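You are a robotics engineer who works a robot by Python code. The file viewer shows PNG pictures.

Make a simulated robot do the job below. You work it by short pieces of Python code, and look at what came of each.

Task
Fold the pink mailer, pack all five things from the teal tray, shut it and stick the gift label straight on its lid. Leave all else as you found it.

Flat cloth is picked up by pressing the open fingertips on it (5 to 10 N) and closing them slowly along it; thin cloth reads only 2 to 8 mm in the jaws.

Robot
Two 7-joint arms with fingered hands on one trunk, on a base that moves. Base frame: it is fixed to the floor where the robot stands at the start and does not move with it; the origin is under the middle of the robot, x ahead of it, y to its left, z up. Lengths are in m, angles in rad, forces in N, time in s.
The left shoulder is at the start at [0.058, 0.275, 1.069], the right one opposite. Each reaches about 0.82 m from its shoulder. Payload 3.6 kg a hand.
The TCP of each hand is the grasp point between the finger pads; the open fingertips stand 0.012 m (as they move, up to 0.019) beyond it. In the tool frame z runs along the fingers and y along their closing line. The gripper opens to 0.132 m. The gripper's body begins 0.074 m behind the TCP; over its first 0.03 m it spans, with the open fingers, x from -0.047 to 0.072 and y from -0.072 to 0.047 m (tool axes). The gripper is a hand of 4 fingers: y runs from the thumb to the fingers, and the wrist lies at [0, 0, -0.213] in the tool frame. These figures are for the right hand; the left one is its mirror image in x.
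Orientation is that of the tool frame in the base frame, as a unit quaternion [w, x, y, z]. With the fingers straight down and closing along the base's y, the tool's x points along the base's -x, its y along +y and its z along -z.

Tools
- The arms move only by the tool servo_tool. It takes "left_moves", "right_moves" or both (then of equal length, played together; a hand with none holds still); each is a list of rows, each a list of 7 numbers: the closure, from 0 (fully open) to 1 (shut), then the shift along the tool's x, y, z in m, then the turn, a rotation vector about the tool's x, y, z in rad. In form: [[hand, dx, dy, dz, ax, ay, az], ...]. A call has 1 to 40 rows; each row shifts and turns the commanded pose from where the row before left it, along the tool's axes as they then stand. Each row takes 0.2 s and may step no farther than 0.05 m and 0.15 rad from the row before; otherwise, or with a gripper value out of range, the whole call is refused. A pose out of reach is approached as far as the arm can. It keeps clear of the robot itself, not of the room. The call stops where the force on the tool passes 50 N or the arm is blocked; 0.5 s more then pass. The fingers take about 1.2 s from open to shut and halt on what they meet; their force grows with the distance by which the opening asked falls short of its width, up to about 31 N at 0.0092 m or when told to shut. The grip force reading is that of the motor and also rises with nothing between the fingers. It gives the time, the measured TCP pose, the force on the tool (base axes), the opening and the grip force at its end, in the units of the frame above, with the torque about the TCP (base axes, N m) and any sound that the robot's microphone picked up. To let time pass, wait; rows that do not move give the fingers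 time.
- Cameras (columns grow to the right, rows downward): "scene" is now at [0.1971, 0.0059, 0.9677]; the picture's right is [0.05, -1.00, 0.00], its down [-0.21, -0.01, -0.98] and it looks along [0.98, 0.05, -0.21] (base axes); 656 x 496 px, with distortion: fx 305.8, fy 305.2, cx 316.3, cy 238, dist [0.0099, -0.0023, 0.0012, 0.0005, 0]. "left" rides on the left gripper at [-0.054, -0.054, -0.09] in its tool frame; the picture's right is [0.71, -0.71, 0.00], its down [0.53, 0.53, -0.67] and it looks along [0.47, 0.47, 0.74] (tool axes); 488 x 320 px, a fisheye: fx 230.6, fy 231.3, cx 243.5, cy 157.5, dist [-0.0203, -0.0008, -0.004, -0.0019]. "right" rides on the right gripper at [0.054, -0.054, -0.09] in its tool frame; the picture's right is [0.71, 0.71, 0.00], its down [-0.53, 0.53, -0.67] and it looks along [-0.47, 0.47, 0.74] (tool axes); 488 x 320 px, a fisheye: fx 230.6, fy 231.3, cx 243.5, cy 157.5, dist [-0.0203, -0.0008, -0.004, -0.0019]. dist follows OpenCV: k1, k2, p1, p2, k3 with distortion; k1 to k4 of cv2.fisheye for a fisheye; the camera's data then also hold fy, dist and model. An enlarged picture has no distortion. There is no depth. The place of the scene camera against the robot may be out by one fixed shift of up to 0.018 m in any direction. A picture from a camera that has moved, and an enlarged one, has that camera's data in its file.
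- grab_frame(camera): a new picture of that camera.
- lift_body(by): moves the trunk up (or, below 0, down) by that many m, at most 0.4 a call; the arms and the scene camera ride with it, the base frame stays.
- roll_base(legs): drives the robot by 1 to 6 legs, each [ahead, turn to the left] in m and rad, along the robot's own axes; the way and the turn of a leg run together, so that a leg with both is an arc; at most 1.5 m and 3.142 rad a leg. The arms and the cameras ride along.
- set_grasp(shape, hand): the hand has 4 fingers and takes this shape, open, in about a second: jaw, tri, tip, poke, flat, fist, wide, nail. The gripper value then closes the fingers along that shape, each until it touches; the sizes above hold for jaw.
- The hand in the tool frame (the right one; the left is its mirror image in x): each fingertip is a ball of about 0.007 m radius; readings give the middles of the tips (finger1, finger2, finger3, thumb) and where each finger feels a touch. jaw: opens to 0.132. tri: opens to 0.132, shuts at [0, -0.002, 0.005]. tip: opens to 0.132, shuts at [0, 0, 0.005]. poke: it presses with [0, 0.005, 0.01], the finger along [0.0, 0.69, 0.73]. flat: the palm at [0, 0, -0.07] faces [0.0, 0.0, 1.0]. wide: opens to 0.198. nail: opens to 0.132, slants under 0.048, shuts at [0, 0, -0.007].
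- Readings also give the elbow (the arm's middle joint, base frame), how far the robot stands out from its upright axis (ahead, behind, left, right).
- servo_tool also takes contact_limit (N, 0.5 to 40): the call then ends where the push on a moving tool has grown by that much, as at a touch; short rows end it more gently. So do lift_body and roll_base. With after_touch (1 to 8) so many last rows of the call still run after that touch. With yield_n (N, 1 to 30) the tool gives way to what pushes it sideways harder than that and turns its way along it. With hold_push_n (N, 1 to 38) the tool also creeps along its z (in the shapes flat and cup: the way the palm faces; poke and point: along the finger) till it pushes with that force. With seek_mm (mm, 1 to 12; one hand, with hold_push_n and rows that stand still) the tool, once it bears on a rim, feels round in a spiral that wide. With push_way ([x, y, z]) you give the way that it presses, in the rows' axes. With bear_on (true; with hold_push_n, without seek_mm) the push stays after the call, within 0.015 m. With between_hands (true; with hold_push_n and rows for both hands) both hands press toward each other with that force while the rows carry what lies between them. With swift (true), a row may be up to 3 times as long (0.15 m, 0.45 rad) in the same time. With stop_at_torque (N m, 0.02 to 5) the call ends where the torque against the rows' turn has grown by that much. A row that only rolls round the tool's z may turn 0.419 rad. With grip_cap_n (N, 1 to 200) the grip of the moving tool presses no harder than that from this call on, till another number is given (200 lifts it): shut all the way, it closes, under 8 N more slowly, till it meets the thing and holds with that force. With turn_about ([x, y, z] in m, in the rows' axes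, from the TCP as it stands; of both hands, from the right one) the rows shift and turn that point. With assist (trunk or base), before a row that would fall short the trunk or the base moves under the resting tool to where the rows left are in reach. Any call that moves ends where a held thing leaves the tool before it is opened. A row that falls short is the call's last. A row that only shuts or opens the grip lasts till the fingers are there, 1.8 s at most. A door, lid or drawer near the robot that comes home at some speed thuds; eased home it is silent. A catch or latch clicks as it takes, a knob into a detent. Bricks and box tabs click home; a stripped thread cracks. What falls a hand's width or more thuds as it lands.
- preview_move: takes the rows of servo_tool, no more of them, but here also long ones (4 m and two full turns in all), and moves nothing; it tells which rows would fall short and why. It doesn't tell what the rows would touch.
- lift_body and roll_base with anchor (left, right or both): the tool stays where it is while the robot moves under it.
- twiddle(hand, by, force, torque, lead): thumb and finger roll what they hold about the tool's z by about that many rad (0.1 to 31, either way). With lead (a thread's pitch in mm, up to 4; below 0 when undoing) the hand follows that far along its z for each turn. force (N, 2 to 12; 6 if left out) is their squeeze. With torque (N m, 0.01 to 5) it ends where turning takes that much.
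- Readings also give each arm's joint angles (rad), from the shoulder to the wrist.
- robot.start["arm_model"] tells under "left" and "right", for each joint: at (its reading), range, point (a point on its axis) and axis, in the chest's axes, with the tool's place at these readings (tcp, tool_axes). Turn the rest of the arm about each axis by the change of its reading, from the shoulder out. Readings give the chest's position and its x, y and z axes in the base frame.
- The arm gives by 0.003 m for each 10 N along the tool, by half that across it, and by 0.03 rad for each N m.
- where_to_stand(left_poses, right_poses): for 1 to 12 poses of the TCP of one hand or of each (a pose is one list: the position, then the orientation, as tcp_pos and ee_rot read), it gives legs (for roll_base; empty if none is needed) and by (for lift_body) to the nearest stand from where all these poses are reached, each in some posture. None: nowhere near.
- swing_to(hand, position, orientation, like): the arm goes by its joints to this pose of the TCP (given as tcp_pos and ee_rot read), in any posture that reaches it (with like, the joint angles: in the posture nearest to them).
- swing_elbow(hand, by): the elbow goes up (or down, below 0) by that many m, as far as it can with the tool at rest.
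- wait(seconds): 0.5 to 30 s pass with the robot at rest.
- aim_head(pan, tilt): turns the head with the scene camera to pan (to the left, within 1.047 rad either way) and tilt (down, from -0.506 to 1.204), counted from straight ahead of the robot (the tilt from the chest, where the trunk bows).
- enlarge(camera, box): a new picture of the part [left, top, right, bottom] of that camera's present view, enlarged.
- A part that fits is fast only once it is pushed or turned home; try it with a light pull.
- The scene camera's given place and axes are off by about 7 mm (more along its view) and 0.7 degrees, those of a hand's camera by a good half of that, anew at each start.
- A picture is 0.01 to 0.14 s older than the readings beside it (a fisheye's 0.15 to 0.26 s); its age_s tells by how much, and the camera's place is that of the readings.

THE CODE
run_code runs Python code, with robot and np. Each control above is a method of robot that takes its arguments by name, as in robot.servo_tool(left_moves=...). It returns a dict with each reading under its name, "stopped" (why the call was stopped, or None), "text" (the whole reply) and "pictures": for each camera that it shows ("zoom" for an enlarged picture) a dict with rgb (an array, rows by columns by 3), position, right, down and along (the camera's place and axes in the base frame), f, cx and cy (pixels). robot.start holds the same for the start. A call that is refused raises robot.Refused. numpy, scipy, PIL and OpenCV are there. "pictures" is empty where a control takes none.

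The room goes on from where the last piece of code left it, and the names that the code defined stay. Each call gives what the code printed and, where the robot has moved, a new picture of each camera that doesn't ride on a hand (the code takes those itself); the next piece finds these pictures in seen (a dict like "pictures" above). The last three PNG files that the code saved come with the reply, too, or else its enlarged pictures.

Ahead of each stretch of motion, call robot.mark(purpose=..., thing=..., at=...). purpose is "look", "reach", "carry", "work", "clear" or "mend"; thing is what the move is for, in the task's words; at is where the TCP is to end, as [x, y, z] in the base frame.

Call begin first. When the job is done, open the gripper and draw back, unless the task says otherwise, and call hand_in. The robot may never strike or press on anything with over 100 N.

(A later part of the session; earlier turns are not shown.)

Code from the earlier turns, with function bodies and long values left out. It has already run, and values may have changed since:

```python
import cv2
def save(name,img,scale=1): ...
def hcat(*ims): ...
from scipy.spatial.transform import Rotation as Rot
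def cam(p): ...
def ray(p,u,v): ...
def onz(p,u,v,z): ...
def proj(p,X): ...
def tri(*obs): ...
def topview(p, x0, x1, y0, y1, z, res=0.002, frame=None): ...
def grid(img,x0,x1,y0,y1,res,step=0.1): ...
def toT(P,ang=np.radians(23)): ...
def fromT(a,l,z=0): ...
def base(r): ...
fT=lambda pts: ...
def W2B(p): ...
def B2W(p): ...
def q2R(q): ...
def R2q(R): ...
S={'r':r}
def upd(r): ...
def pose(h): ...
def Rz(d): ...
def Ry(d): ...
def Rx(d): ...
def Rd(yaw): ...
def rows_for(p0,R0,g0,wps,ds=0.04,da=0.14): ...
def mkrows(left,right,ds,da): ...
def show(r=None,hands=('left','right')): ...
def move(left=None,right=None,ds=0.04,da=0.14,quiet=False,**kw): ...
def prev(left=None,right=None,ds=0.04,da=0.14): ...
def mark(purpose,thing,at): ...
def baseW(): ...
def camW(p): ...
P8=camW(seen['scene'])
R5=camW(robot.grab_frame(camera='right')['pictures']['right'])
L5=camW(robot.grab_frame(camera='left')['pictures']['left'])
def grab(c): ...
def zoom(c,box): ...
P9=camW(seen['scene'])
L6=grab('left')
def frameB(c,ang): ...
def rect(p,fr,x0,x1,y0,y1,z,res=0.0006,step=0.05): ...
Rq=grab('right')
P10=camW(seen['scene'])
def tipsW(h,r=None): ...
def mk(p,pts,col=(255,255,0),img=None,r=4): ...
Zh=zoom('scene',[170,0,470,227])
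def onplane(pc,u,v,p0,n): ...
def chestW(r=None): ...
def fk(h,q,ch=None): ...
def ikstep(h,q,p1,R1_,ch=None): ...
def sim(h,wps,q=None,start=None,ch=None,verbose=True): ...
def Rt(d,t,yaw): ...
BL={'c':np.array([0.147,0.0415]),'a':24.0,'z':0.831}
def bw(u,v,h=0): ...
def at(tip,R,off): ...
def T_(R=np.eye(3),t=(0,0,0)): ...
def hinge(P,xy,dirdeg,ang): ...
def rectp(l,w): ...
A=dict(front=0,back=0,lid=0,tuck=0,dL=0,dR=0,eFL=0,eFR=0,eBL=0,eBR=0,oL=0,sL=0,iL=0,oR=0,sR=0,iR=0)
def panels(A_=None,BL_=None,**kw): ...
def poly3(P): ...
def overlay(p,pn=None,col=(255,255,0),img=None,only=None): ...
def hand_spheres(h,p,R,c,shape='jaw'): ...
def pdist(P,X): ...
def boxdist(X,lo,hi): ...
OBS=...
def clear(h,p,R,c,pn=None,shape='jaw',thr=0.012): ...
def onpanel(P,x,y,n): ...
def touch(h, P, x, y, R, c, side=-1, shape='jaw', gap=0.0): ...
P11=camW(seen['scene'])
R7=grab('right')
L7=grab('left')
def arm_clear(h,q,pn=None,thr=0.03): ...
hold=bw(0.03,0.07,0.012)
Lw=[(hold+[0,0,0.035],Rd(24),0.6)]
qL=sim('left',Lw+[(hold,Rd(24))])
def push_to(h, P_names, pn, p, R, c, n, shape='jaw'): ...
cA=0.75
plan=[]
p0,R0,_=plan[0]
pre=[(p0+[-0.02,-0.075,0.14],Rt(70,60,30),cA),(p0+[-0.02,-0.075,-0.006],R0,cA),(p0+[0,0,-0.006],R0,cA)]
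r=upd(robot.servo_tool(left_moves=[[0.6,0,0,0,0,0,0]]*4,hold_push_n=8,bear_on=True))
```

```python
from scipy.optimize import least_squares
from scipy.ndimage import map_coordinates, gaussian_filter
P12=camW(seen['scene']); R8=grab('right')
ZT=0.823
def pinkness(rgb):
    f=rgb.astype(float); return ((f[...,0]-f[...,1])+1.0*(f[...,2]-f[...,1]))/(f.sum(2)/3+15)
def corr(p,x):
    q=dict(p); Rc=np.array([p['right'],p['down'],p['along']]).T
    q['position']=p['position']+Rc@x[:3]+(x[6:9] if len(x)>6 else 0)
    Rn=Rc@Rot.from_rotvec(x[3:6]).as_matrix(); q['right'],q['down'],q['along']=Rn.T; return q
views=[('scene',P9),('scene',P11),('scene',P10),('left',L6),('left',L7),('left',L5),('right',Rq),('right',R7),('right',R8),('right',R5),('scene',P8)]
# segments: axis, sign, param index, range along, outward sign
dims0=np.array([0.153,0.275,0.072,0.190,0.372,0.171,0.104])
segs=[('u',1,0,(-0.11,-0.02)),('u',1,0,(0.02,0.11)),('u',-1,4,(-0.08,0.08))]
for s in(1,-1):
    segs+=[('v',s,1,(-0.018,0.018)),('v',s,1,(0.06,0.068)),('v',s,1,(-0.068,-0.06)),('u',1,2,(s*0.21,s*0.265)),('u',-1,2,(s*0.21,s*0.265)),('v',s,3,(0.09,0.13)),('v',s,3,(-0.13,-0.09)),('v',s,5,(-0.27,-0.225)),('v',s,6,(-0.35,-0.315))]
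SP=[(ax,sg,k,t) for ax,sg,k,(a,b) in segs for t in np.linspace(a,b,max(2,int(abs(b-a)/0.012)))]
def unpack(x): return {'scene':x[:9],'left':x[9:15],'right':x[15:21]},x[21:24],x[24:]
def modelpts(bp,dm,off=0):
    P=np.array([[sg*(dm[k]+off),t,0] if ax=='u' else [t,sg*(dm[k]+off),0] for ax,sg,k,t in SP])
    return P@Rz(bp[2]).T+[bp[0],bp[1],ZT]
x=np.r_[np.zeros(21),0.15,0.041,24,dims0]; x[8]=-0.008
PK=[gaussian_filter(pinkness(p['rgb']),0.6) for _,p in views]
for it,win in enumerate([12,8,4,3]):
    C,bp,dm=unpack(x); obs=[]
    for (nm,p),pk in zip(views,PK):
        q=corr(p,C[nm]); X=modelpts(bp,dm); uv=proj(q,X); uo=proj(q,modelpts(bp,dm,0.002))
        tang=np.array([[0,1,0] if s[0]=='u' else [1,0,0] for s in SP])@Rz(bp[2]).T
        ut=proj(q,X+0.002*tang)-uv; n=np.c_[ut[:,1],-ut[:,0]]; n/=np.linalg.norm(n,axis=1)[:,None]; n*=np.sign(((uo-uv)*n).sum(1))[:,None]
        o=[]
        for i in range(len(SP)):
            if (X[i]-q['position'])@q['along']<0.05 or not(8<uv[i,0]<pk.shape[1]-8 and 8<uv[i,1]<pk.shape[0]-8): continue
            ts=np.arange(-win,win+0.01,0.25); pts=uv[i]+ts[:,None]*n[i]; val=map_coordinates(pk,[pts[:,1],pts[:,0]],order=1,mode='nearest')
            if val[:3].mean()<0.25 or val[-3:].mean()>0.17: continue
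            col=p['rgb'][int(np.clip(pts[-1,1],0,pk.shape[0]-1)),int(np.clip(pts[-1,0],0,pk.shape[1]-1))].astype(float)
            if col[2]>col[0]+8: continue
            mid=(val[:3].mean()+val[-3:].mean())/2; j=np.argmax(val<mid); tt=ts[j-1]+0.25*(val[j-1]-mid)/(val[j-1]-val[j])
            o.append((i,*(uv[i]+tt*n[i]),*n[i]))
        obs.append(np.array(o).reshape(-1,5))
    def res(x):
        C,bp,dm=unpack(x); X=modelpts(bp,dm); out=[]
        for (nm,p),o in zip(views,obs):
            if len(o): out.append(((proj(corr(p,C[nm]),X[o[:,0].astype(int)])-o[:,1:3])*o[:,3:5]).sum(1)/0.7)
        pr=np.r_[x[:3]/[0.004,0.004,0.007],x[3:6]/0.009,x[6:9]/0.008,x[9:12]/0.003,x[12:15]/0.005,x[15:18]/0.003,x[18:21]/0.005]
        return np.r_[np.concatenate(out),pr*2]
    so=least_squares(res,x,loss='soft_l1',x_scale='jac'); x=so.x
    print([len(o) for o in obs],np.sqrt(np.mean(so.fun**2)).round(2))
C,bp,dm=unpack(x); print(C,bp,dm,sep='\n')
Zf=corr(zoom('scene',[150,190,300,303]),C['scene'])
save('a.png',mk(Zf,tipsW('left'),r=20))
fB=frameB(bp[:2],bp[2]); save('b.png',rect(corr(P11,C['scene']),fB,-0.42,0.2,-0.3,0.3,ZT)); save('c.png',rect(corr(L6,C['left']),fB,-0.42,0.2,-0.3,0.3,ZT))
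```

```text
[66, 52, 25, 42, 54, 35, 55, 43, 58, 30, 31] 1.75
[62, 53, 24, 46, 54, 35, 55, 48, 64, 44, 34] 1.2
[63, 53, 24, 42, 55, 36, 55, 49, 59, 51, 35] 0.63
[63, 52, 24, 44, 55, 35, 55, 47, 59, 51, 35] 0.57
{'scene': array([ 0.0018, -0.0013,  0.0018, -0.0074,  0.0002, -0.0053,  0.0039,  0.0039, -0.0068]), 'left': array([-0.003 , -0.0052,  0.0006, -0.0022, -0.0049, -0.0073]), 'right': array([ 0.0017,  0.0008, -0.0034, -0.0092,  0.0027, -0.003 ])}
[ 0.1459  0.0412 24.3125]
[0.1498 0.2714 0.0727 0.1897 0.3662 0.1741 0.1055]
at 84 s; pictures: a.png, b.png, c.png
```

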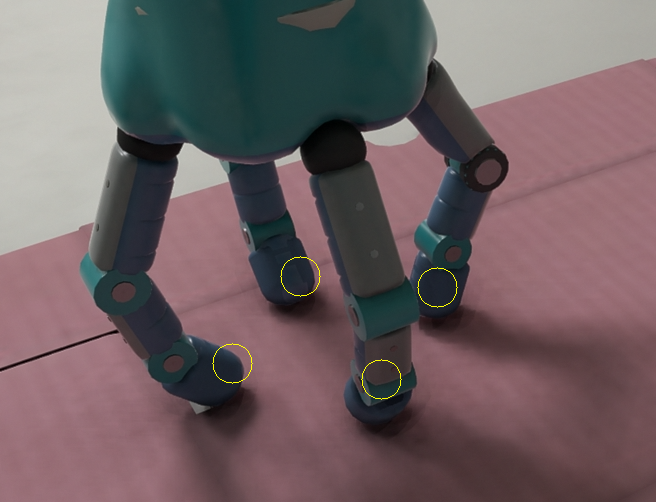

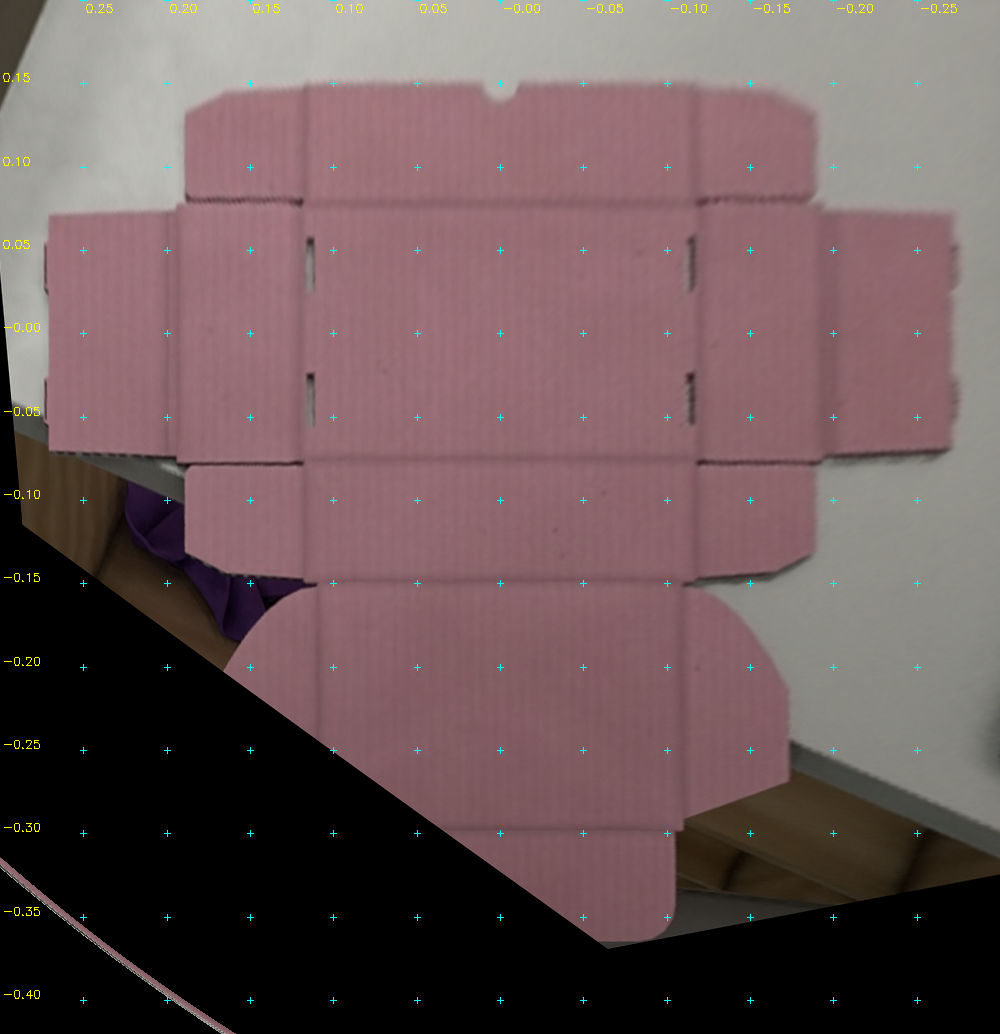

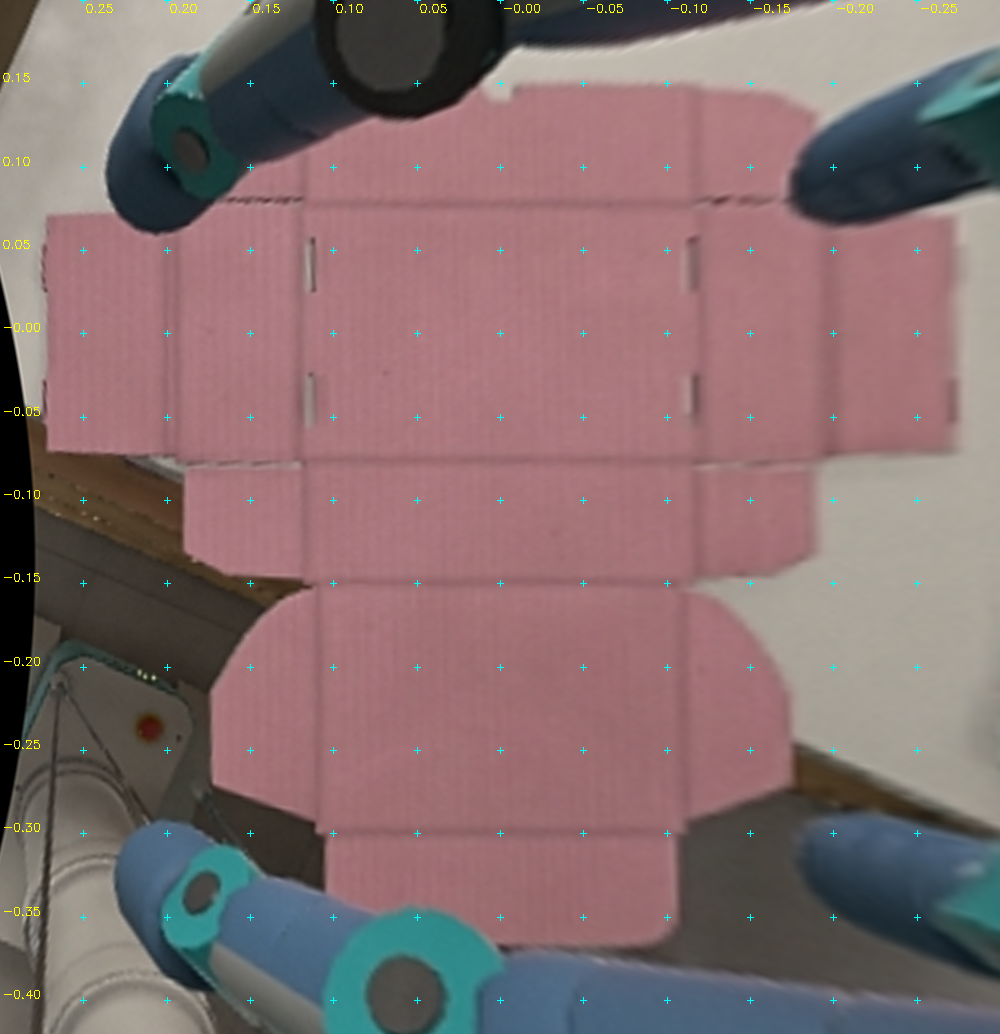

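```python
Zf0=zoom('scene',[150,190,300,303]); TL=tipsW('left')
tipobs=[(Zf0,TL[0],(287,282)),(Zf0,TL[1],(216,377)),(Zf0,TL[2],(378,398)),(Zf0,TL[3],(436,295)),(Zh,np.array([-0.0523,-0.2012,1.0934]),(422/1.5,684/1.5))]
def res2(x):
    C=unpack(x)[0]
    return np.r_[res(x),np.concatenate([(proj(corr(p,C['scene']),X)[0]-uv)/1.0 for p,X,uv in tipobs])]
so=least_squares(res2,x,loss='linear',x_scale='jac'); x=so.x; print(np.sqrt(np.mean(so.fun**2)),so.fun[-10:])
CC,bp,dm=unpack(x); print(CC,bp,dm,sep='\n')
def camC(p,c):
    x_=CC[c].copy()
    if c=='scene': x_[6:9]=Rz(baseW()[2])@x_[6:9]
    return corr(camW(p),x_)
def grab(c): return camC(robot.grab_frame(camera=c)['pictures'][c],c)
def zoom(c,box): return camC(robot.enlarge(camera=c,box=[int(b) for b in box])['pictures']['zoom'],c)
L_,D_,H_,ST,HI,LID,TK=0.235,0.152,0.073,0.008,0.071,0.149,0.068
def panels(A_=None,BL_=None,**kw):
    a=dict(A_ or A); a.update(kw); b=BL_ or BL
    B=T_(Rz(b['a']),(*b['c'],b['z'])); out={}
    out['base']=(B,np.array([[-D_/2,-L_/2],[D_/2,-L_/2],[D_/2,L_/2],[-D_/2,L_/2]]))
    F=hinge(B,(D_/2,0),0,a['front']); out['front']=(F,rectp(H_,L_))
    K=hinge(B,(-D_/2,0),180,a['back']); out['back']=(K,rectp(H_,L_))
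    ear=np.array([[0,0.003],[0.072,0.003],[0.072,0.056],[0.048,0.068],[0,0.070]])
    out['eFL']=(hinge(F,(0,L_/2),90,a['eFL']),ear*[1,-1]); out['eFR']=(hinge(F,(0,-L_/2),-90,a['eFR']),ear)
    out['eBR']=(hinge(K,(0,L_/2),90,a['eBR']),ear*[1,-1]); out['eBL']=(hinge(K,(0,-L_/2),-90,a['eBL']),ear)
    Ld=hinge(K,(H_,0),0,a['lid']); out['lid']=(Ld,rectp(LID,0.219))
    out['tuck']=(hinge(Ld,(LID,0),0,a['tuck']),np.array([[0,-.105],[.050,-.105],[.063,-.100],[TK,-.087],[TK,.087],[.063,.100],[.050,.105],[0,.105]]))
    df=np.array([[0,0.002],[0.021,0.008],[0.038,0.023],[0.054,0.047],[0.064,0.066],[0.064,0.120],[0,0.142]])
    out['dR']=(hinge(Ld,(0,0.1095),90,a['dR']),df*[1,-1]); out['dL']=(hinge(Ld,(0,-0.1095),-90,a['dL']),df)
    for s,sg in(('L',1),('R',-1)):
        O=hinge(B,(0,sg*L_/2),90*sg,a['o'+s]); out['o'+s]=(O,rectp(0.075,D_))
        St=hinge(O,(0.075,0),0,a['s'+s]); out['s'+s]=(St,rectp(ST,0.147))
        out['i'+s]=(hinge(St,(ST,0),0,a['i'+s]),rectp(HI,0.145))
    return out
BL={'c':bp[:2].copy(),'a':bp[2],'z':ZT}
Pn=grab('scene')
print('edge',[onz(Pn,u,v,0.820) for u,v in[(0,409),(100,397),(560,310),(655,297)]])
OBS['table']=([0.0,-0.59,0.0],[0.75,0.37,0.820])
plan=[]
for th,s,y,d,t,yaw in [(0,0.205,0.095,82,80,37),(15,0.195,0.09,80,78,37),(30,0.175,0.075,72,74,35),(45,0.145,0.055,62,68,30),(60,0.11,0.04,55,62,30),(75,0.075,0.03,50,58,35),(90,0.06,0.02,48,56,40),(103,0.06,0.02,48,56,40)]:
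    pn=panels(back=th); R=Rt(d,t,yaw); p=touch('right',pn['back'],s,y,R,cA)
    p=push_to('right',['back','lid','tuck','dR'],pn,p,R,cA,-pn['back'][0][:3,2])
    plan.append((p,R,cA)); print(th,p,clear('right',p,R,cA,pn,thr=0.02))
p0,R0,_=plan[0]
pre=[(p0+[-0.02,-0.07,-0.002],R0,cA),(p0+[0,0,-0.002],R0,cA)]
sim('right',pre+plan); _=prev(right=pre+plan)
save('a.png',mk(Pn,TL,img=overlay(Pn)),1.5)
```

```text
0.8766554923742904 [ 4.9569  3.8466  7.2178 -2.0451 -4.961  -6.3853 -6.0796  2.8367 -1.0486  0.5115]
{'scene': array([ 0.0028, -0.0008,  0.003 , -0.0077,  0.0024, -0.0046,  0.0067,  0.0035, -0.0042]), 'left': array([ 0.0003, -0.0032,  0.0009, -0.0032, -0.004 , -0.0055]), 'right': array([-0.0028,  0.0014, -0.0058, -0.009 ,  0.0016, -0.0027])}
[ 0.1511  0.039  24.2367]
[0.1507 0.2728 0.073  0.1908 0.368  0.1752 0.1059]
edge [array([-0.0039,  0.2946,  0.82  ]), array([-0.0099,  0.2175,  0.82  ]), array([-0.003, -0.263,  0.82 ]), array([-0.0072, -0.3956,  0.82  ])]
0 [-0.0507 -0.173   0.7746] ['lid-/f2 10', 'tuck-/f2 9', 'dR-/f3 0', 'table/f3 16']
15 [-0.0771 -0.1602  0.8296] ['lid-/f3 8', 'tuck-/f2 14', 'dR-/f3 -0']
30 [-0.0541 -0.1333  0.8711] ['lid-/f3 0', 'tuck-/f3 13', 'dR-/f3 -0']
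45 [-0.0178 -0.0947  0.8957] ['lid-/f3 -0', 'tuck-/f3 18', 'dR-/f3 13']
60 [ 0.0238 -0.0609  0.8968] ['lid-/f3 0']
75 [ 0.0534 -0.0396  0.8765] ['back-/f3tip 0', 'lid-/f3tip 0']
90 [ 0.0679 -0.0247  0.8665] ['back-/f3tip -0', 'lid-/f3 4', 'table/f1tip 17']
103 [ 0.0805 -0.0191  0.867 ] ['back-/f3tip -0', 'lid-/f3 6', 'table/f1tip 18']
right elbow [-0.33 -0.42  0.99] wrist [-0.1  -0.45  0.81] min elbow y -0.49 err 0.000 [ 0.09  0.85 -0.52  1.1  -0.66  1.39  0.19]
right elbow [-0.32 -0.4   0.97] wrist [-0.08 -0.38  0.81] min elbow y -0.41 err 0.000 [ 0.12  0.79 -0.57  1.24 -0.71  1.21  0.28]
right elbow [-0.32 -0.4   0.97] wrist [-0.08 -0.38  0.81] min elbow y -0.40 err 0.000 [ 0.12  0.79 -0.57  1.25 -0.71  1.21  0.28]
right elbow [-0.36 -0.44  1.01] wrist [-0.11 -0.37  0.87] min elbow y -0.44 err 0.000 [-0.03  0.94 -0.51  1.64 -0.73  1.    0.4 ]
right elbow [-0.36 -0.45  1.03] wrist [-0.12 -0.33  0.93] min elbow y -0.45 err 0.000 [-0.03  1.03 -0.51  1.9  -0.84  0.68  0.56]
right elbow [-0.29 -0.47  1.08] wrist [-0.11 -0.27  0.98] min elbow y -0.47 err 0.000 [ 0.28  1.19 -0.88  2.09 -1.18  0.19  1.04]
right elbow [-0.16 -0.43  1.17] wrist [-0.08 -0.21  1.  ] min elbow y -0.46 err 0.000 [ 1.09  1.17 -1.77  2.11 -0.75 -0.34  0.85]
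right elbow [-0.11 -0.39  1.18] wrist [-0.06 -0.18  0.99] min elbow y -0.41 err 0.000 [ 1.27  1.   -1.95  2.02 -0.56 -0.48  0.69]
right elbow [-0.09 -0.36  1.19] wrist [-0.05 -0.16  0.99] min elbow y -0.36 err 0.000 [ 1.35  0.9  -2.02  1.97 -0.48 -0.53  0.61]
right elbow [-0.09 -0.35  1.19] wrist [-0.04 -0.15  0.99] min elbow y -0.35 err 0.000 [ 1.36  0.88 -2.01  1.92 -0.46 -0.5   0.62]
19 rows: every row is in reach
right fingertips at the last pose, as now bent (base frame): [[1.131, 0.355, 0.845], [1.145, 0.335, 0.867], [1.117, 0.333, 0.883], [1.103, 0.353, 0.862]]
at 84 s; pictures: scene, a.png
```

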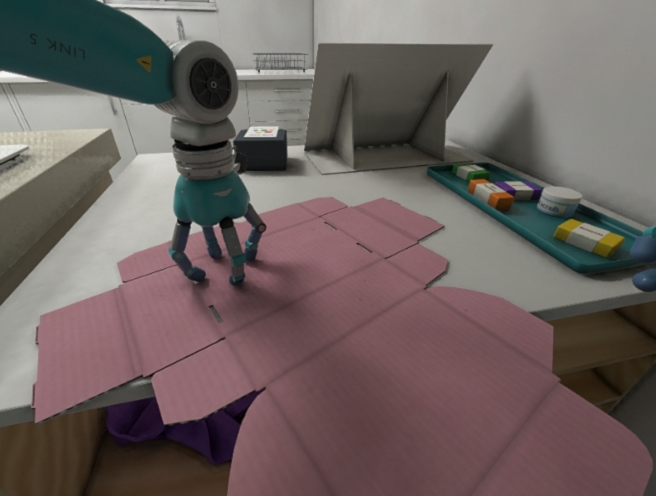

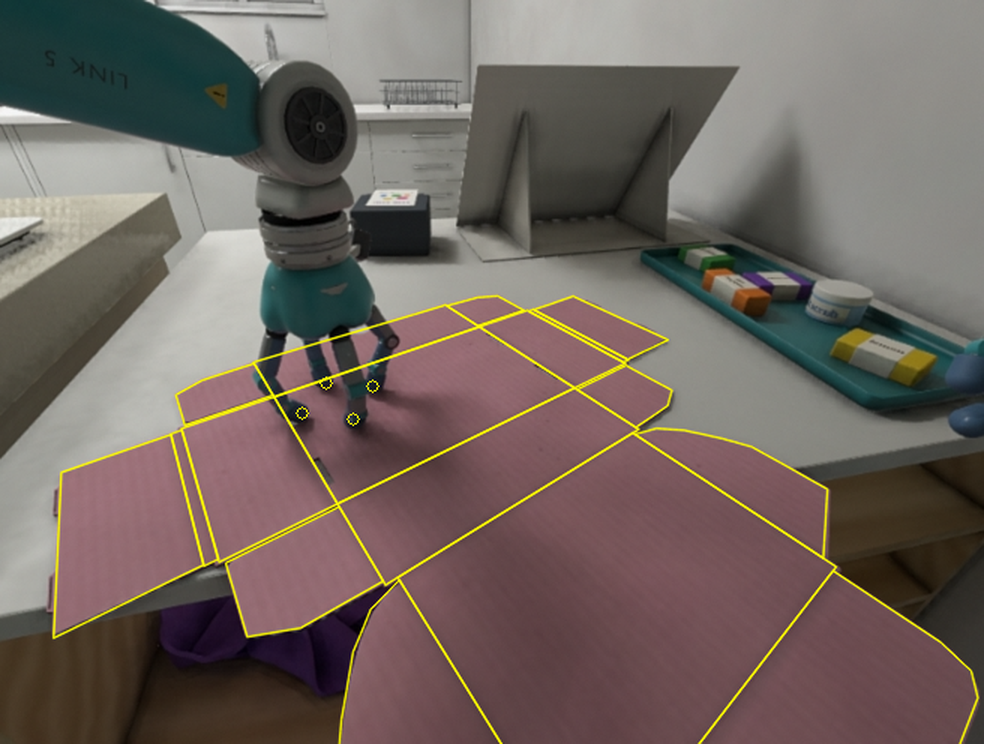

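```python
OBS['table']=([-0.007,-0.59,0.0],[0.75,0.37,0.820])
sh=np.array([-0.006,0,0])
pre=[(w[0]+sh,w[1],w[2]) for w in pre]
mark('reach','pink mailer lid',pre[1][0])
r=move(right=pre)
if not r['stopped']:
    mark('work','fold up the back wall with the lid',plan[3][0])
    r=move(right=plan[1:4],ds=0.025)
    show(r,('left',))
def look(pn=None,cams=('scene','left','right'),ov=True):
    global V
    V={c:grab(c) for c in cams}
    im={c:(overlay(V[c],pn) if ov else V[c]['rgb']) for c in cams}
    if 'scene' in im: save('a.png',im['scene'],1.5)
    hs=[im[c] for c in('left','right') if c in im]
    if hs: save('b.png',hcat(*hs),1.7)
look(panels(back=45))
```

```text
t 85.6 stopped: None
right p [-0.0547 -0.1745  0.7732] z [ 0.14  0.98 -0.17] y [-0.68  0.22  0.7 ] F [0.  0.3 0.3] gap 0.0331 gf 0.1 elb [-0.32 -0.41  0.97] q [ 0.1   0.8  -0.57  1.26 -0.7   1.21  0.27]
  > left_touch: [[-0.0332, 0.0004, 0.0135], [0.0, 0.0328, 0.0128], [0.0329, 0.0002, 0.0128], -]
  > right joints allow a turn about the tool's z of: [3.665, -3.491]
  > stops so far: 1
t 87.9 stopped: None
right p [-0.0209 -0.0944  0.8964] z [ 0.44  0.82 -0.37] y [-0.65  0.58  0.49] F [-0.4 -0.3 -1.9] gap 0.0327 gf 0.0 elb [-0.29 -0.47  1.08] q [ 0.29  1.21 -0.92  2.12 -1.19  0.15  1.05]
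  > left_touch: [[-0.0338, -0.0022, 0.0131], [-0.0009, 0.0333, 0.0129], [0.0332, -0.0011, 0.0134], -]
  > right_touch: [-, -, [-0.0543, 0.0, -0.0312], -]
  > right joints allow a turn about the tool's z of: [4.363, -4.189]
  > stops so far: 1
t 87.9 stopped: None
left p [0.1476 0.1174 0.8363] z [-0. -0. -1.] y [-0.41  0.91 -0.  ] F [ 0.3 -0.   8.1] gap 0.0531 gf 0.1 elb [-0.05  0.31  1.14] q [ 1.41  0.16 -1.56  0.77 -1.52  1.23 -0.26]
  > left_touch: [[-0.0338, -0.0022, 0.0131], [-0.0009, 0.0333, 0.0129], [0.0332, -0.0011, 0.0134], -]
  > right_touch: [-, -, [-0.0543, 0.0, -0.0312], -]
  > right joints allow a turn about the tool's z of: [4.363, -4.189]
  > stops so far: 1
at 88 s; pictures: scene, a.png, b.png
```

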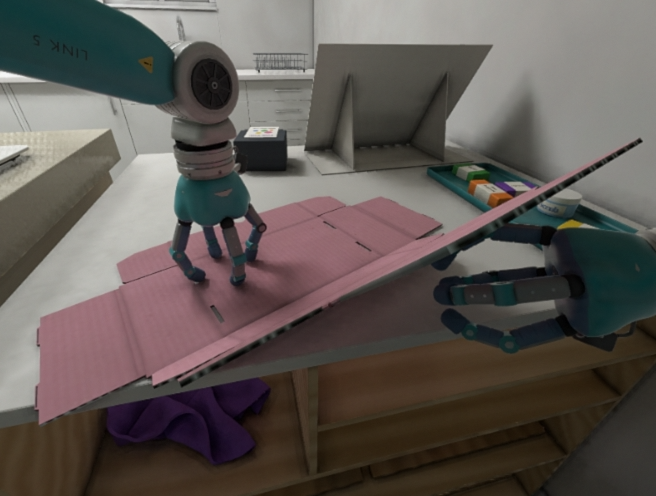

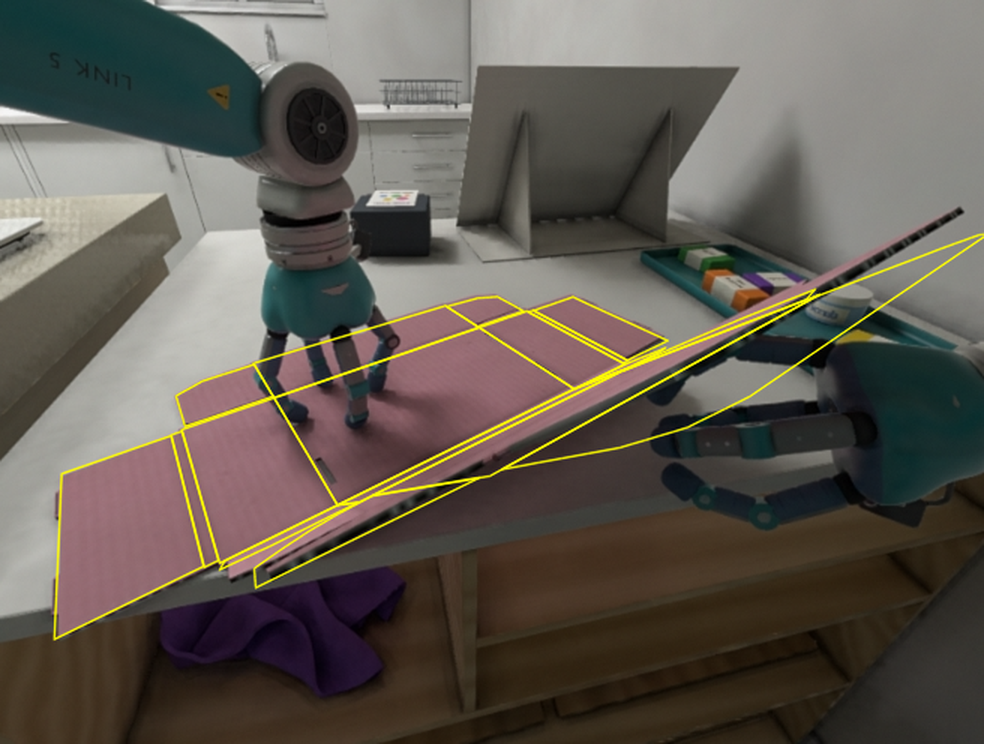

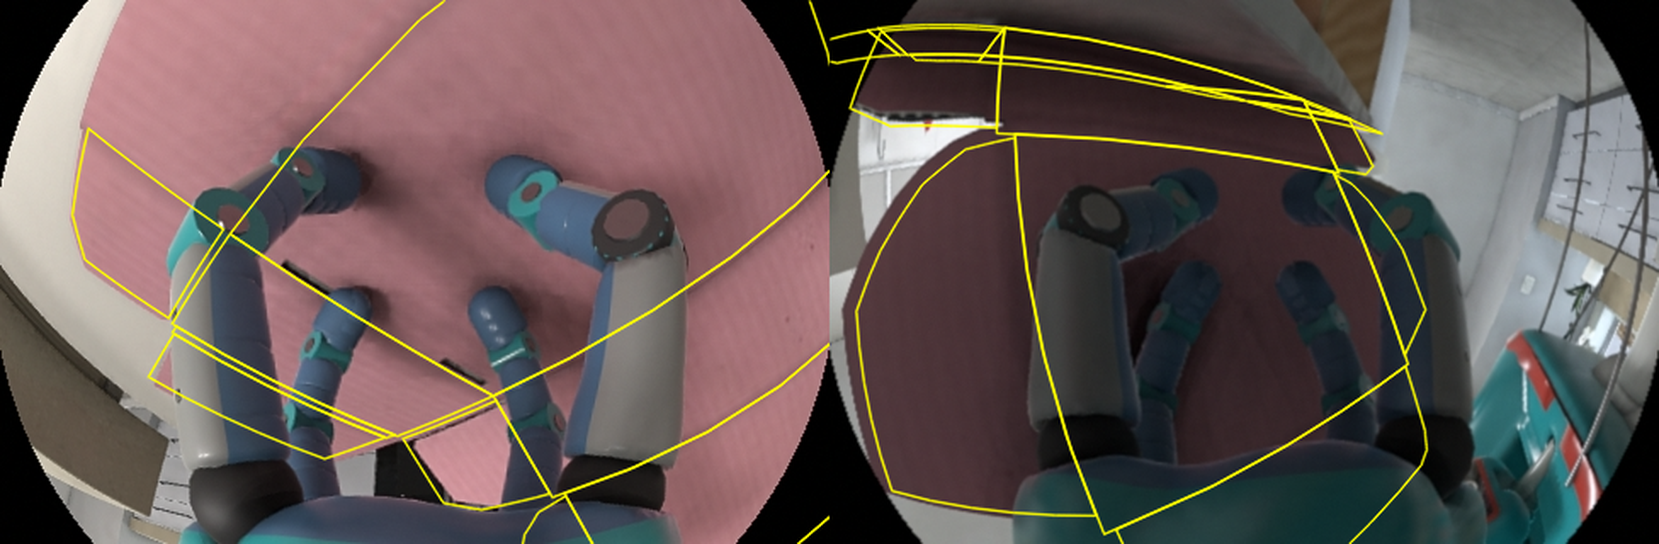

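```python
def hand_spheres(h,p,R,c,shape='jaw'):
    sx=1 if h=='right' else -1
    r0={'jaw':0.073,'wide':0.105}.get(shape,0.073); rho=r0+(0.007-r0)*c
    S_=[];N=[]
    for nm,d in (('f1',(sx,0)),('f2',(0,1)),('f3',(-sx,0)),('th',(0,-1))):
        rr_=rho
        if shape=='tip' and nm in('f1','f3'): rr_=0.096
        zt=min(0.005,-0.088+np.sqrt(max(0.1**2-(rr_-0.036)**2,0)))
        b=np.array([0.036,-0.088]);t=np.array([rr_,zt]); dd=np.linalg.norm(t-b); e=(t-b)/dd
        k=b+(t-b)*0.56+np.array([e[1],-e[0]])*np.sqrt(max(0.0505**2-dd**2/4,0))
        for i,x in enumerate(np.vstack([np.linspace(b,k,5),np.linspace(k,t,6)[1:]])):
            S_.append([d[0]*x[0],d[1]*x[0],x[1],0.0075 if i==9 else 0.008]);N.append(nm+('tip' if i==9 else ''))
    for z in(-0.1,-0.12,-0.14):
        for a_ in range(0,360,45): S_.append([0.024*np.cos(np.radians(a_)),0.024*np.sin(np.radians(a_)),z,0.022]);N.append('body')
    for z in(-0.17,-0.213): S_.append([0,0,z,0.042]);N.append('wrist')
    S_.append([sx*0.06,-0.06,-0.1,0.018]);N.append('cam');S_.append([sx*0.045,-0.045,-0.115,0.015]);N.append('cam')
    S_=np.array(S_); return S_[:,:3]@R.T+p,S_[:,3],N
print(hand_spheres('right',np.zeros(3),np.eye(3),0.75)[0][20:30])
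plan2=[]
for th,s,y,d,t,yaw in [(60,0.11,0.04,55,64,30),(75,0.075,0.03,48,62,35),(90,0.06,0.02,42,60,40),(102,0.06,0.02,42,60,40)]:
    pn=panels(back=th); R=Rt(d,t,yaw); p=touch('right',pn['back'],s,y,R,cA)
    p=push_to('right',['back','lid','tuck','dR'],pn,p,R,cA,-pn['back'][0][:3,2])
    plan2.append((p,R,cA)); print(th,p,clear('right',p,R,cA,pn,thr=0.015))
print(arm_clear('left',S['r']['left_joint angles'],panels(back=102)),clear('left',*pose('left'),0.6,panels(back=102)))
sim('right',plan2); _=prev(right=plan2)
mark('work','fold up the back wall with the lid',plan2[-1][0])
r=move(right=plan2,ds=0.015); show(r,('left',))
look(panels(back=102))
```

```text
[[-0.036   0.     -0.088 ]
 [-0.0389  0.     -0.0744]
 [-0.0418  0.     -0.0607]
 [-0.0446  0.     -0.0471]
 [-0.0475  0.     -0.0334]
 [-0.0427  0.     -0.0257]
 [-0.0379  0.     -0.0181]
 [-0.0331  0.     -0.0104]
 [-0.0283  0.     -0.0027]
 [-0.0235  0.      0.005 ]]
60 [ 0.0209 -0.0619  0.8943] ['lid-/f3 -0']
75 [ 0.0545 -0.0388  0.8752] ['back-/f3tip -0', 'lid-/f3tip -0']
90 [ 0.0689 -0.0245  0.8652] ['back-/f3tip 0', 'lid-/f3 4', 'table/f1 13']
102 [ 0.0805 -0.0193  0.8658] ['back-/f3tip 0', 'lid-/f3 6', 'table/f1 13']
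['lid/arm 2', 'tuck/arm -9', 'dL/arm 7'] ['base+/f1tip 1', 'front+/f1tip 8', 'oL+/f2tip 6', 'table/f1tip 4']
right elbow [-0.18 -0.44  1.15] wrist [-0.09 -0.22  0.99] min elbow y -0.46 err 0.000 [ 0.99  1.18 -1.68  2.11 -0.81 -0.32  0.86]
right elbow [-0.13 -0.4   1.16] wrist [-0.07 -0.18  0.98] min elbow y -0.42 err 0.000 [ 1.16  1.01 -1.86  2.02 -0.63 -0.52  0.66]
right elbow [-0.1  -0.36  1.16] wrist [-0.07 -0.15  0.97] min elbow y -0.38 err 0.000 [ 1.26  0.89 -1.97  1.99 -0.49 -0.69  0.5 ]
right elbow [-0.09 -0.36  1.17] wrist [-0.06 -0.14  0.97] min elbow y -0.36 err 0.000 [ 1.27  0.87 -1.96  1.95 -0.47 -0.66  0.5 ]
7 rows: every row is in reach
right fingertips at the last pose, as now bent (base frame): [[1.129, 0.353, 0.841], [1.144, 0.333, 0.862], [1.118, 0.331, 0.881], [1.103, 0.353, 0.86]]
t 90.4 stopped: None
right p [ 0.0811 -0.0204  0.8627] z [ 0.64  0.58 -0.5 ] y [-0.66  0.75  0.03] F [-1.9 -2.5 -1.2] gap 0.0329 gf 0.1 elb [-0.09 -0.35  1.17] q [ 1.3   0.85 -2.    1.95 -0.49 -0.68  0.55]
  > left_touch: [-, [0.0008, 0.033, 0.0131], [0.0322, -0.0004, 0.0132], -]
  > right_touch: [-, -, [-0.0413, -0.0013, -0.0016], -]
  > right joints allow a turn about the tool's z of: [5.236, -4.189]
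  > stops so far: 1
t 90.4 stopped: None
left p [0.1475 0.1178 0.8355] z [ 0.  0. -1.] y [-0.41  0.91 -0.  ] F [1.  0.3 7.6] gap 0.0523 gf 0.1 elb [-0.05  0.31  1.15] q [ 1.41  0.16 -1.57  0.77 -1.53  1.23 -0.26]
  > left_touch: [-, [0.0008, 0.033, 0.0131], [0.0322, -0.0004, 0.0132], -]
  > right_touch: [-, -, [-0.0413, -0.0013, -0.0016], -]
  > right joints allow a turn about the tool's z of: [5.236, -4.189]
  > stops so far: 1
at 90 s; pictures: scene, a.png, b.png
```

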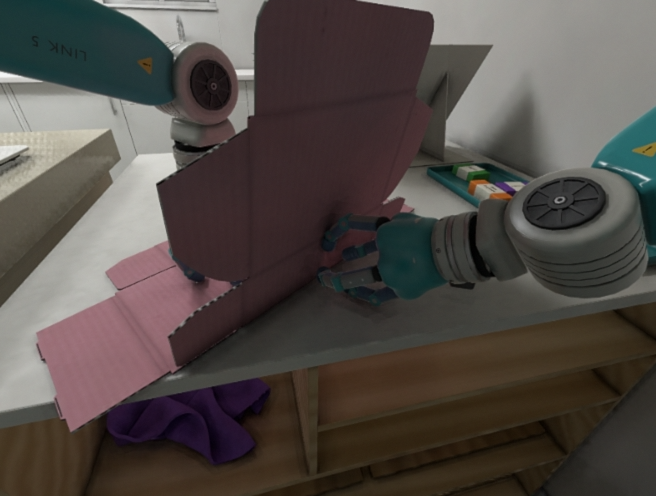

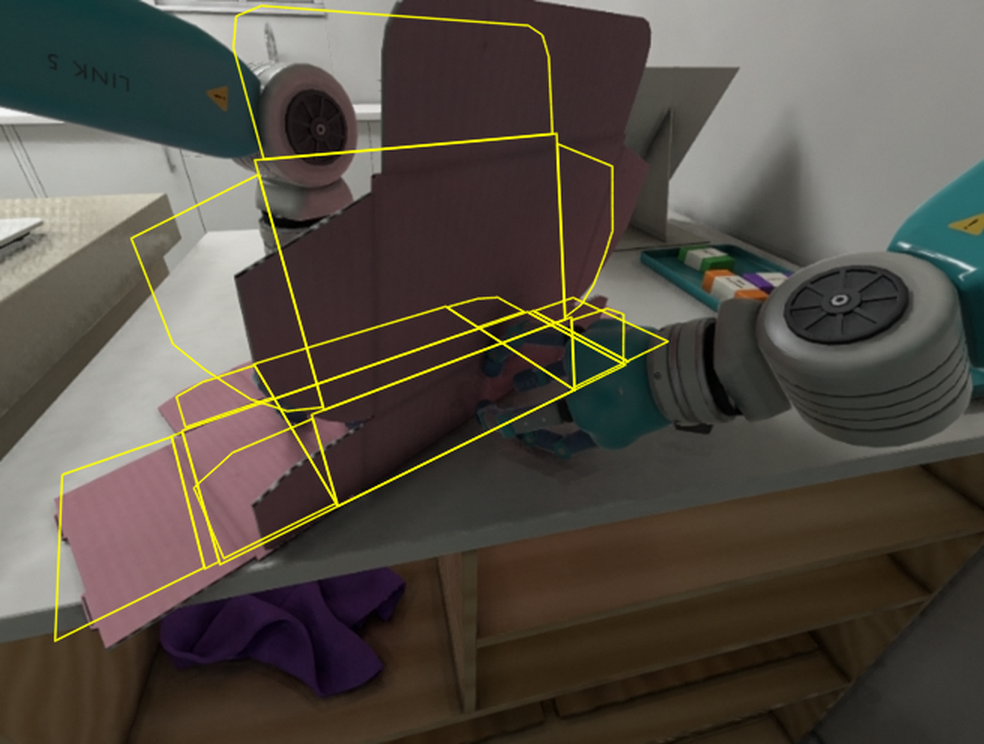

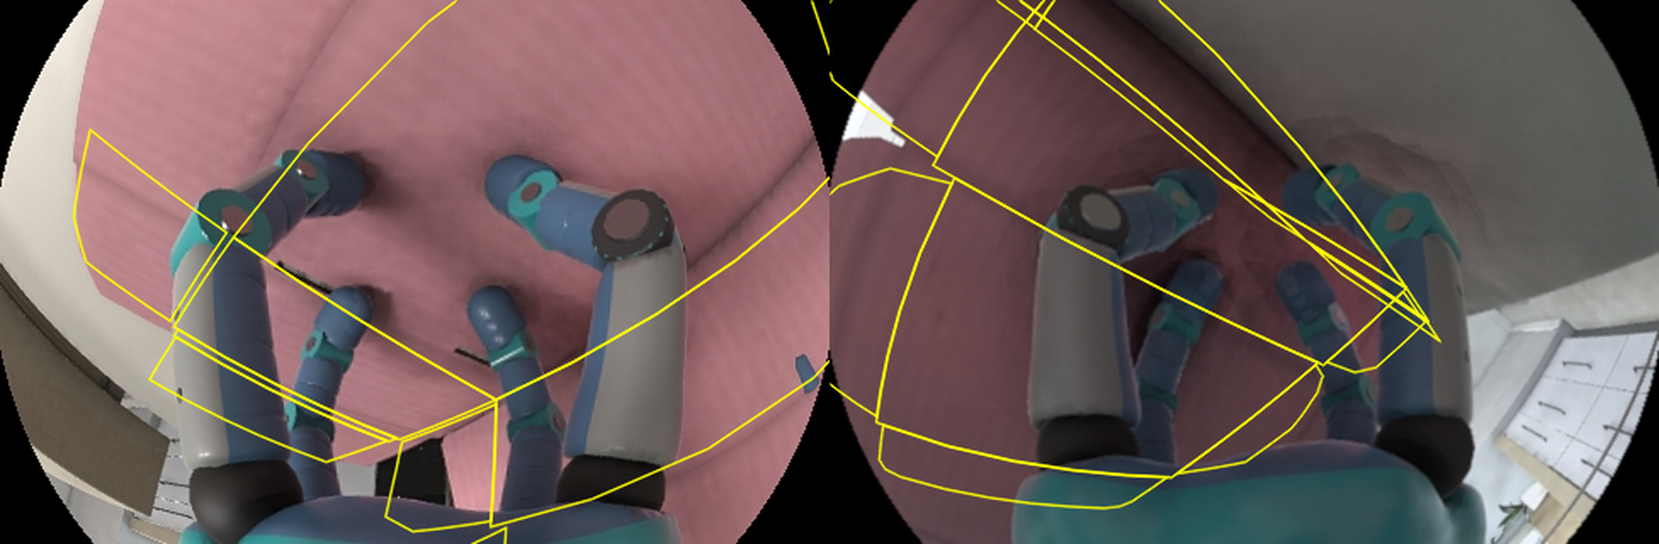

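```python
def fit(obs,free,apply=True,extra=None):
    # obs: (cam, panel, (x,y), (u,v)); free: names out of cx, cy, a and the hinge angles
    global BL
    def st(x):
        b=dict(BL); b['c']=BL['c'].copy(); a=dict(A)
        for k,v in zip(free,x):
            if k=='cx': b['c'][0]=v/1000
            elif k=='cy': b['c'][1]=v/1000
            elif k=='a': b['a']=v
            else: a[k]=v
        return a,b
    x0=np.array([BL['c'][0]*1000 if k=='cx' else BL['c'][1]*1000 if k=='cy' else BL['a'] if k=='a' else A[k] for k in free],float)
    def f(x):
        a,b=st(x); pn=panels(a,b)
        return np.r_[np.concatenate([proj(p,onpanel(pn[k],xy[0],xy[1],0))[0]-np.array(uv) for p,k,xy,uv in obs]),(x-x0)*0.01]
    so=least_squares(f,x0,loss='soft_l1',f_scale=2)
    print(dict(zip(free,so.x.round(1))),'res',np.hypot(*so.fun[:2*len(obs)].reshape(-1,2).T).round(1))
    if apply:
        a,b=st(so.x); A.update(a); BL=b
    return so
s15=lambda u,v:((u+0.5)/1.5-0.5,(v+0.5)/1.5-0.5)
A['back']=85; Vs=V['scene']
so=fit([(Vs,'iL',(HI,-0.0725),s15(56,499)),(Vs,'iL',(HI,0.0725),s15(106,645)),(Vs,'eFL',(0.072,-0.056),s15(159,409)),(Vs,'eBL',(0.072,0.056),s15(253,503)),(Vs,'eBL',(0.072,0.003),s15(260,553)),(Vs,'dL',(0.064,0.120),s15(237,276)),(Vs,'lid',(LID,-0.1095),s15(373,176)),(Vs,'dR',(0.064,-0.120),s15(647,173)),(Vs,'lid',(LID,0.1095),s15(623,144))],['cx','cy','a','back','lid'])
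save('a.png',overlay(Vs),1.5); save('b.png',hcat(overlay(V['left']),overlay(V['right'])),1.7)
print(clear('right',*pose('right'),cA),(tipsW('left')-bw(0,0))@Rz(BL['a']),(tipsW('right')-bw(0,0))@Rz(BL['a']))
print(S['r']['right_torque'],S['r']['left_torque'])
```

```text
{'cx': np.float64(177.2), 'cy': np.float64(45.1), 'a': np.float64(34.5), 'back': np.float64(76.0), 'lid': np.float64(3.7)} res [2.  2.2 1.2 0.4 4.3 1.7 1.7 4.6 5.3]
['back-/f3tip 0', 'lid-/f3 2', 'table/f1 10'] [[ 0.05    0.0708  0.0073]
 [ 0.0227  0.1093  0.0077]
 [-0.015   0.0824  0.0074]
 [ 0.0114  0.0443  0.0074]] [[-0.1239  0.0003  0.0172]
 [-0.1144  0.024   0.0376]
 [-0.1006  0.002   0.0569]
 [-0.1092 -0.0215  0.0364]]
[-0.07, 0.02, 0.0] [-0.04, -0.13, -0.02]
at 90 s; pictures: a.png, b.png
```

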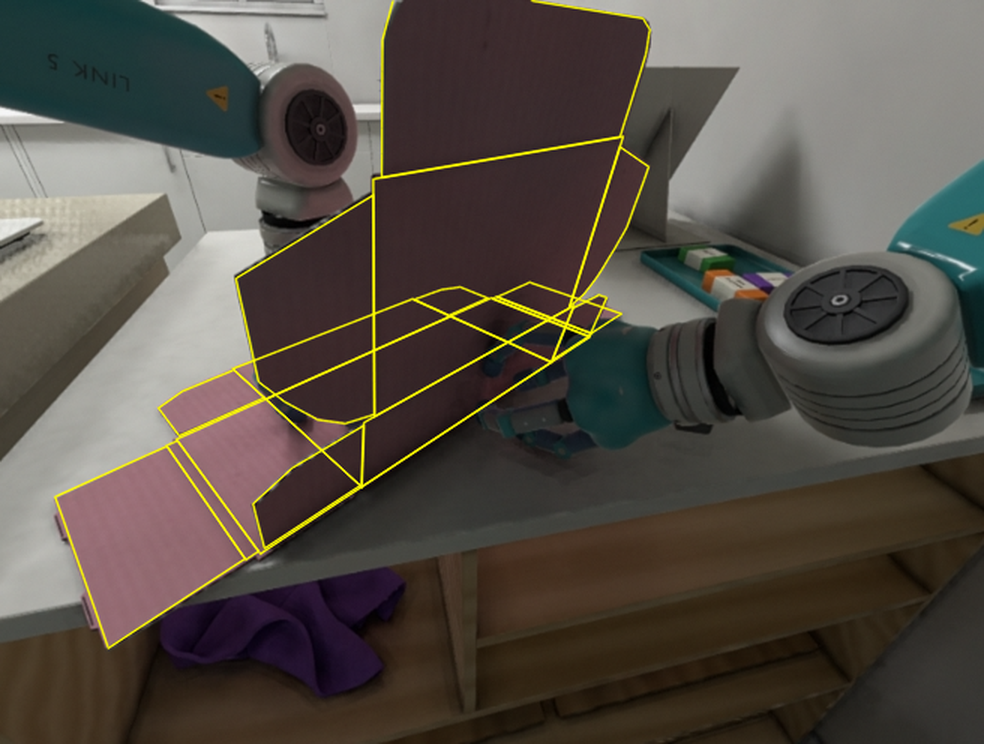

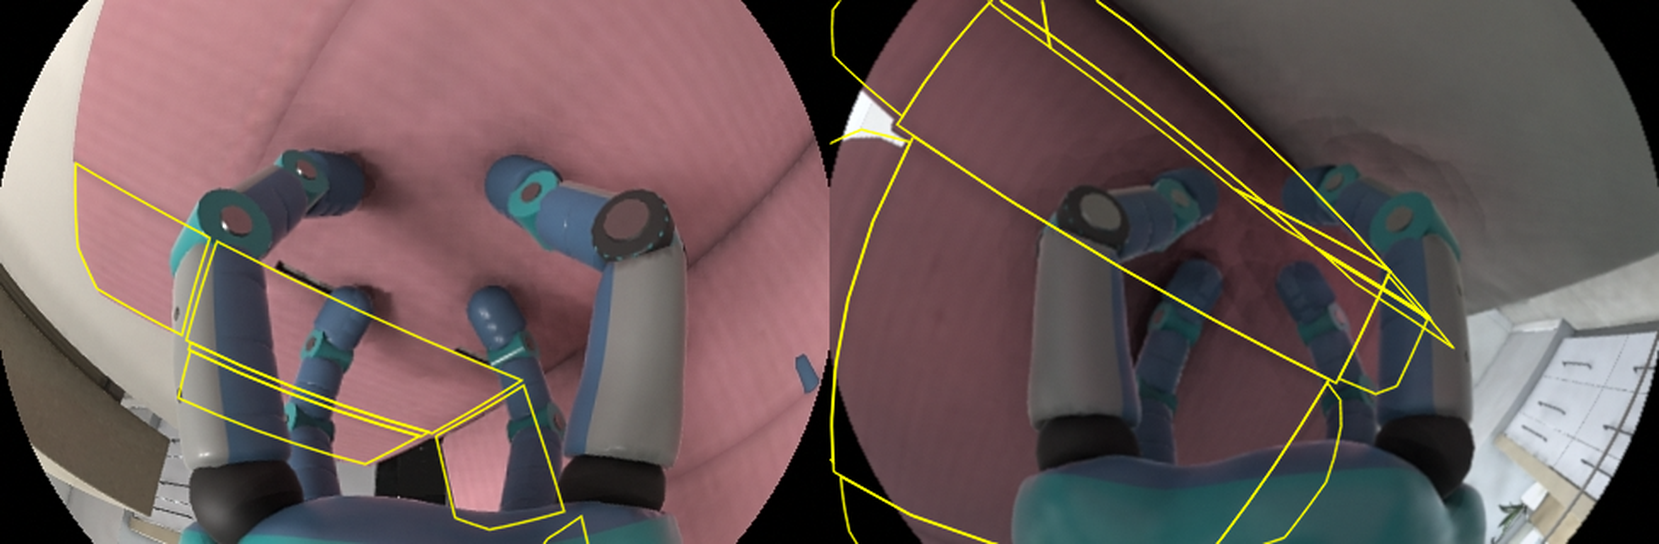

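```python
def wb(p): return (np.asarray(p)-bw(0,0))@Rz(BL['a'])
p,R=pose('right'); pb=wb(p); print(pb)
R2=Rt(50,64,45)
w=[(bw(pb[0]-0.035,pb[1]+0.02,pb[2]-0.002),R,cA),(bw(pb[0]-0.04,0.07,pb[2]-0.002),R2,cA)]
for k in w: print(clear('right',*k,panels(back=45),thr=0.02))
sim('right',w)
mark('mend','pink mailer back wall: push in line with the holding hand',w[-1][0])
r=move(right=w,ds=0.02); show(r,('left',))
look()
```

```text
[-0.1164  0.0005  0.0397]
['back-/f3tip -0', 'lid-/f3 -9', 'table/f1 8']
['back-/f3tip 6', 'lid+/f3 -9', 'table/f1 8']
right elbow [-0.1  -0.36  1.16] wrist [-0.1  -0.15  0.97] min elbow y -0.36 err 0.000 [ 1.26  0.87 -2.03  2.06 -0.52 -0.79  0.51]
right elbow [-0.1  -0.35  1.14] wrist [-0.11 -0.13  0.95] min elbow y -0.36 err 0.000 [ 1.19  0.83 -1.99  2.07 -0.67 -0.76  0.55]
t 92.1 stopped: None
right p [0.0096 0.0176 0.8634] z [ 0.57  0.69 -0.44] y [-0.74  0.67  0.08] F [-1.  -0.9  0. ] gap 0.033 gf 0.1 elb [-0.1  -0.35  1.14] q [ 1.21  0.84 -1.99  2.09 -0.65 -0.76  0.53]
  > left_touch: [-, [0.0007, 0.0337, 0.0123], [0.0327, 0.0002, 0.0131], -]
  > right_touch: [-, -, [-0.0434, -0.001, -0.0046], -]
  > right joints allow a turn about the tool's z of: [5.411, -4.014]
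  > stops so far: 1
t 92.1 stopped: None
left p [0.1475 0.1178 0.8355] z [ 0.  0. -1.] y [-0.41  0.91 -0.  ] F [ 1.4 -0.6  7.7] gap 0.0526 gf 0.0 elb [-0.04  0.31  1.14] q [ 1.41  0.16 -1.56  0.78 -1.53  1.23 -0.25]
  > left_touch: [-, [0.0007, 0.0337, 0.0123], [0.0327, 0.0002, 0.0131], -]
  > right_touch: [-, -, [-0.0434, -0.001, -0.0046], -]
  > right joints allow a turn about the tool's z of: [5.411, -4.014]
  > stops so far: 1
at 92 s; pictures: scene, a.png, b.png
```

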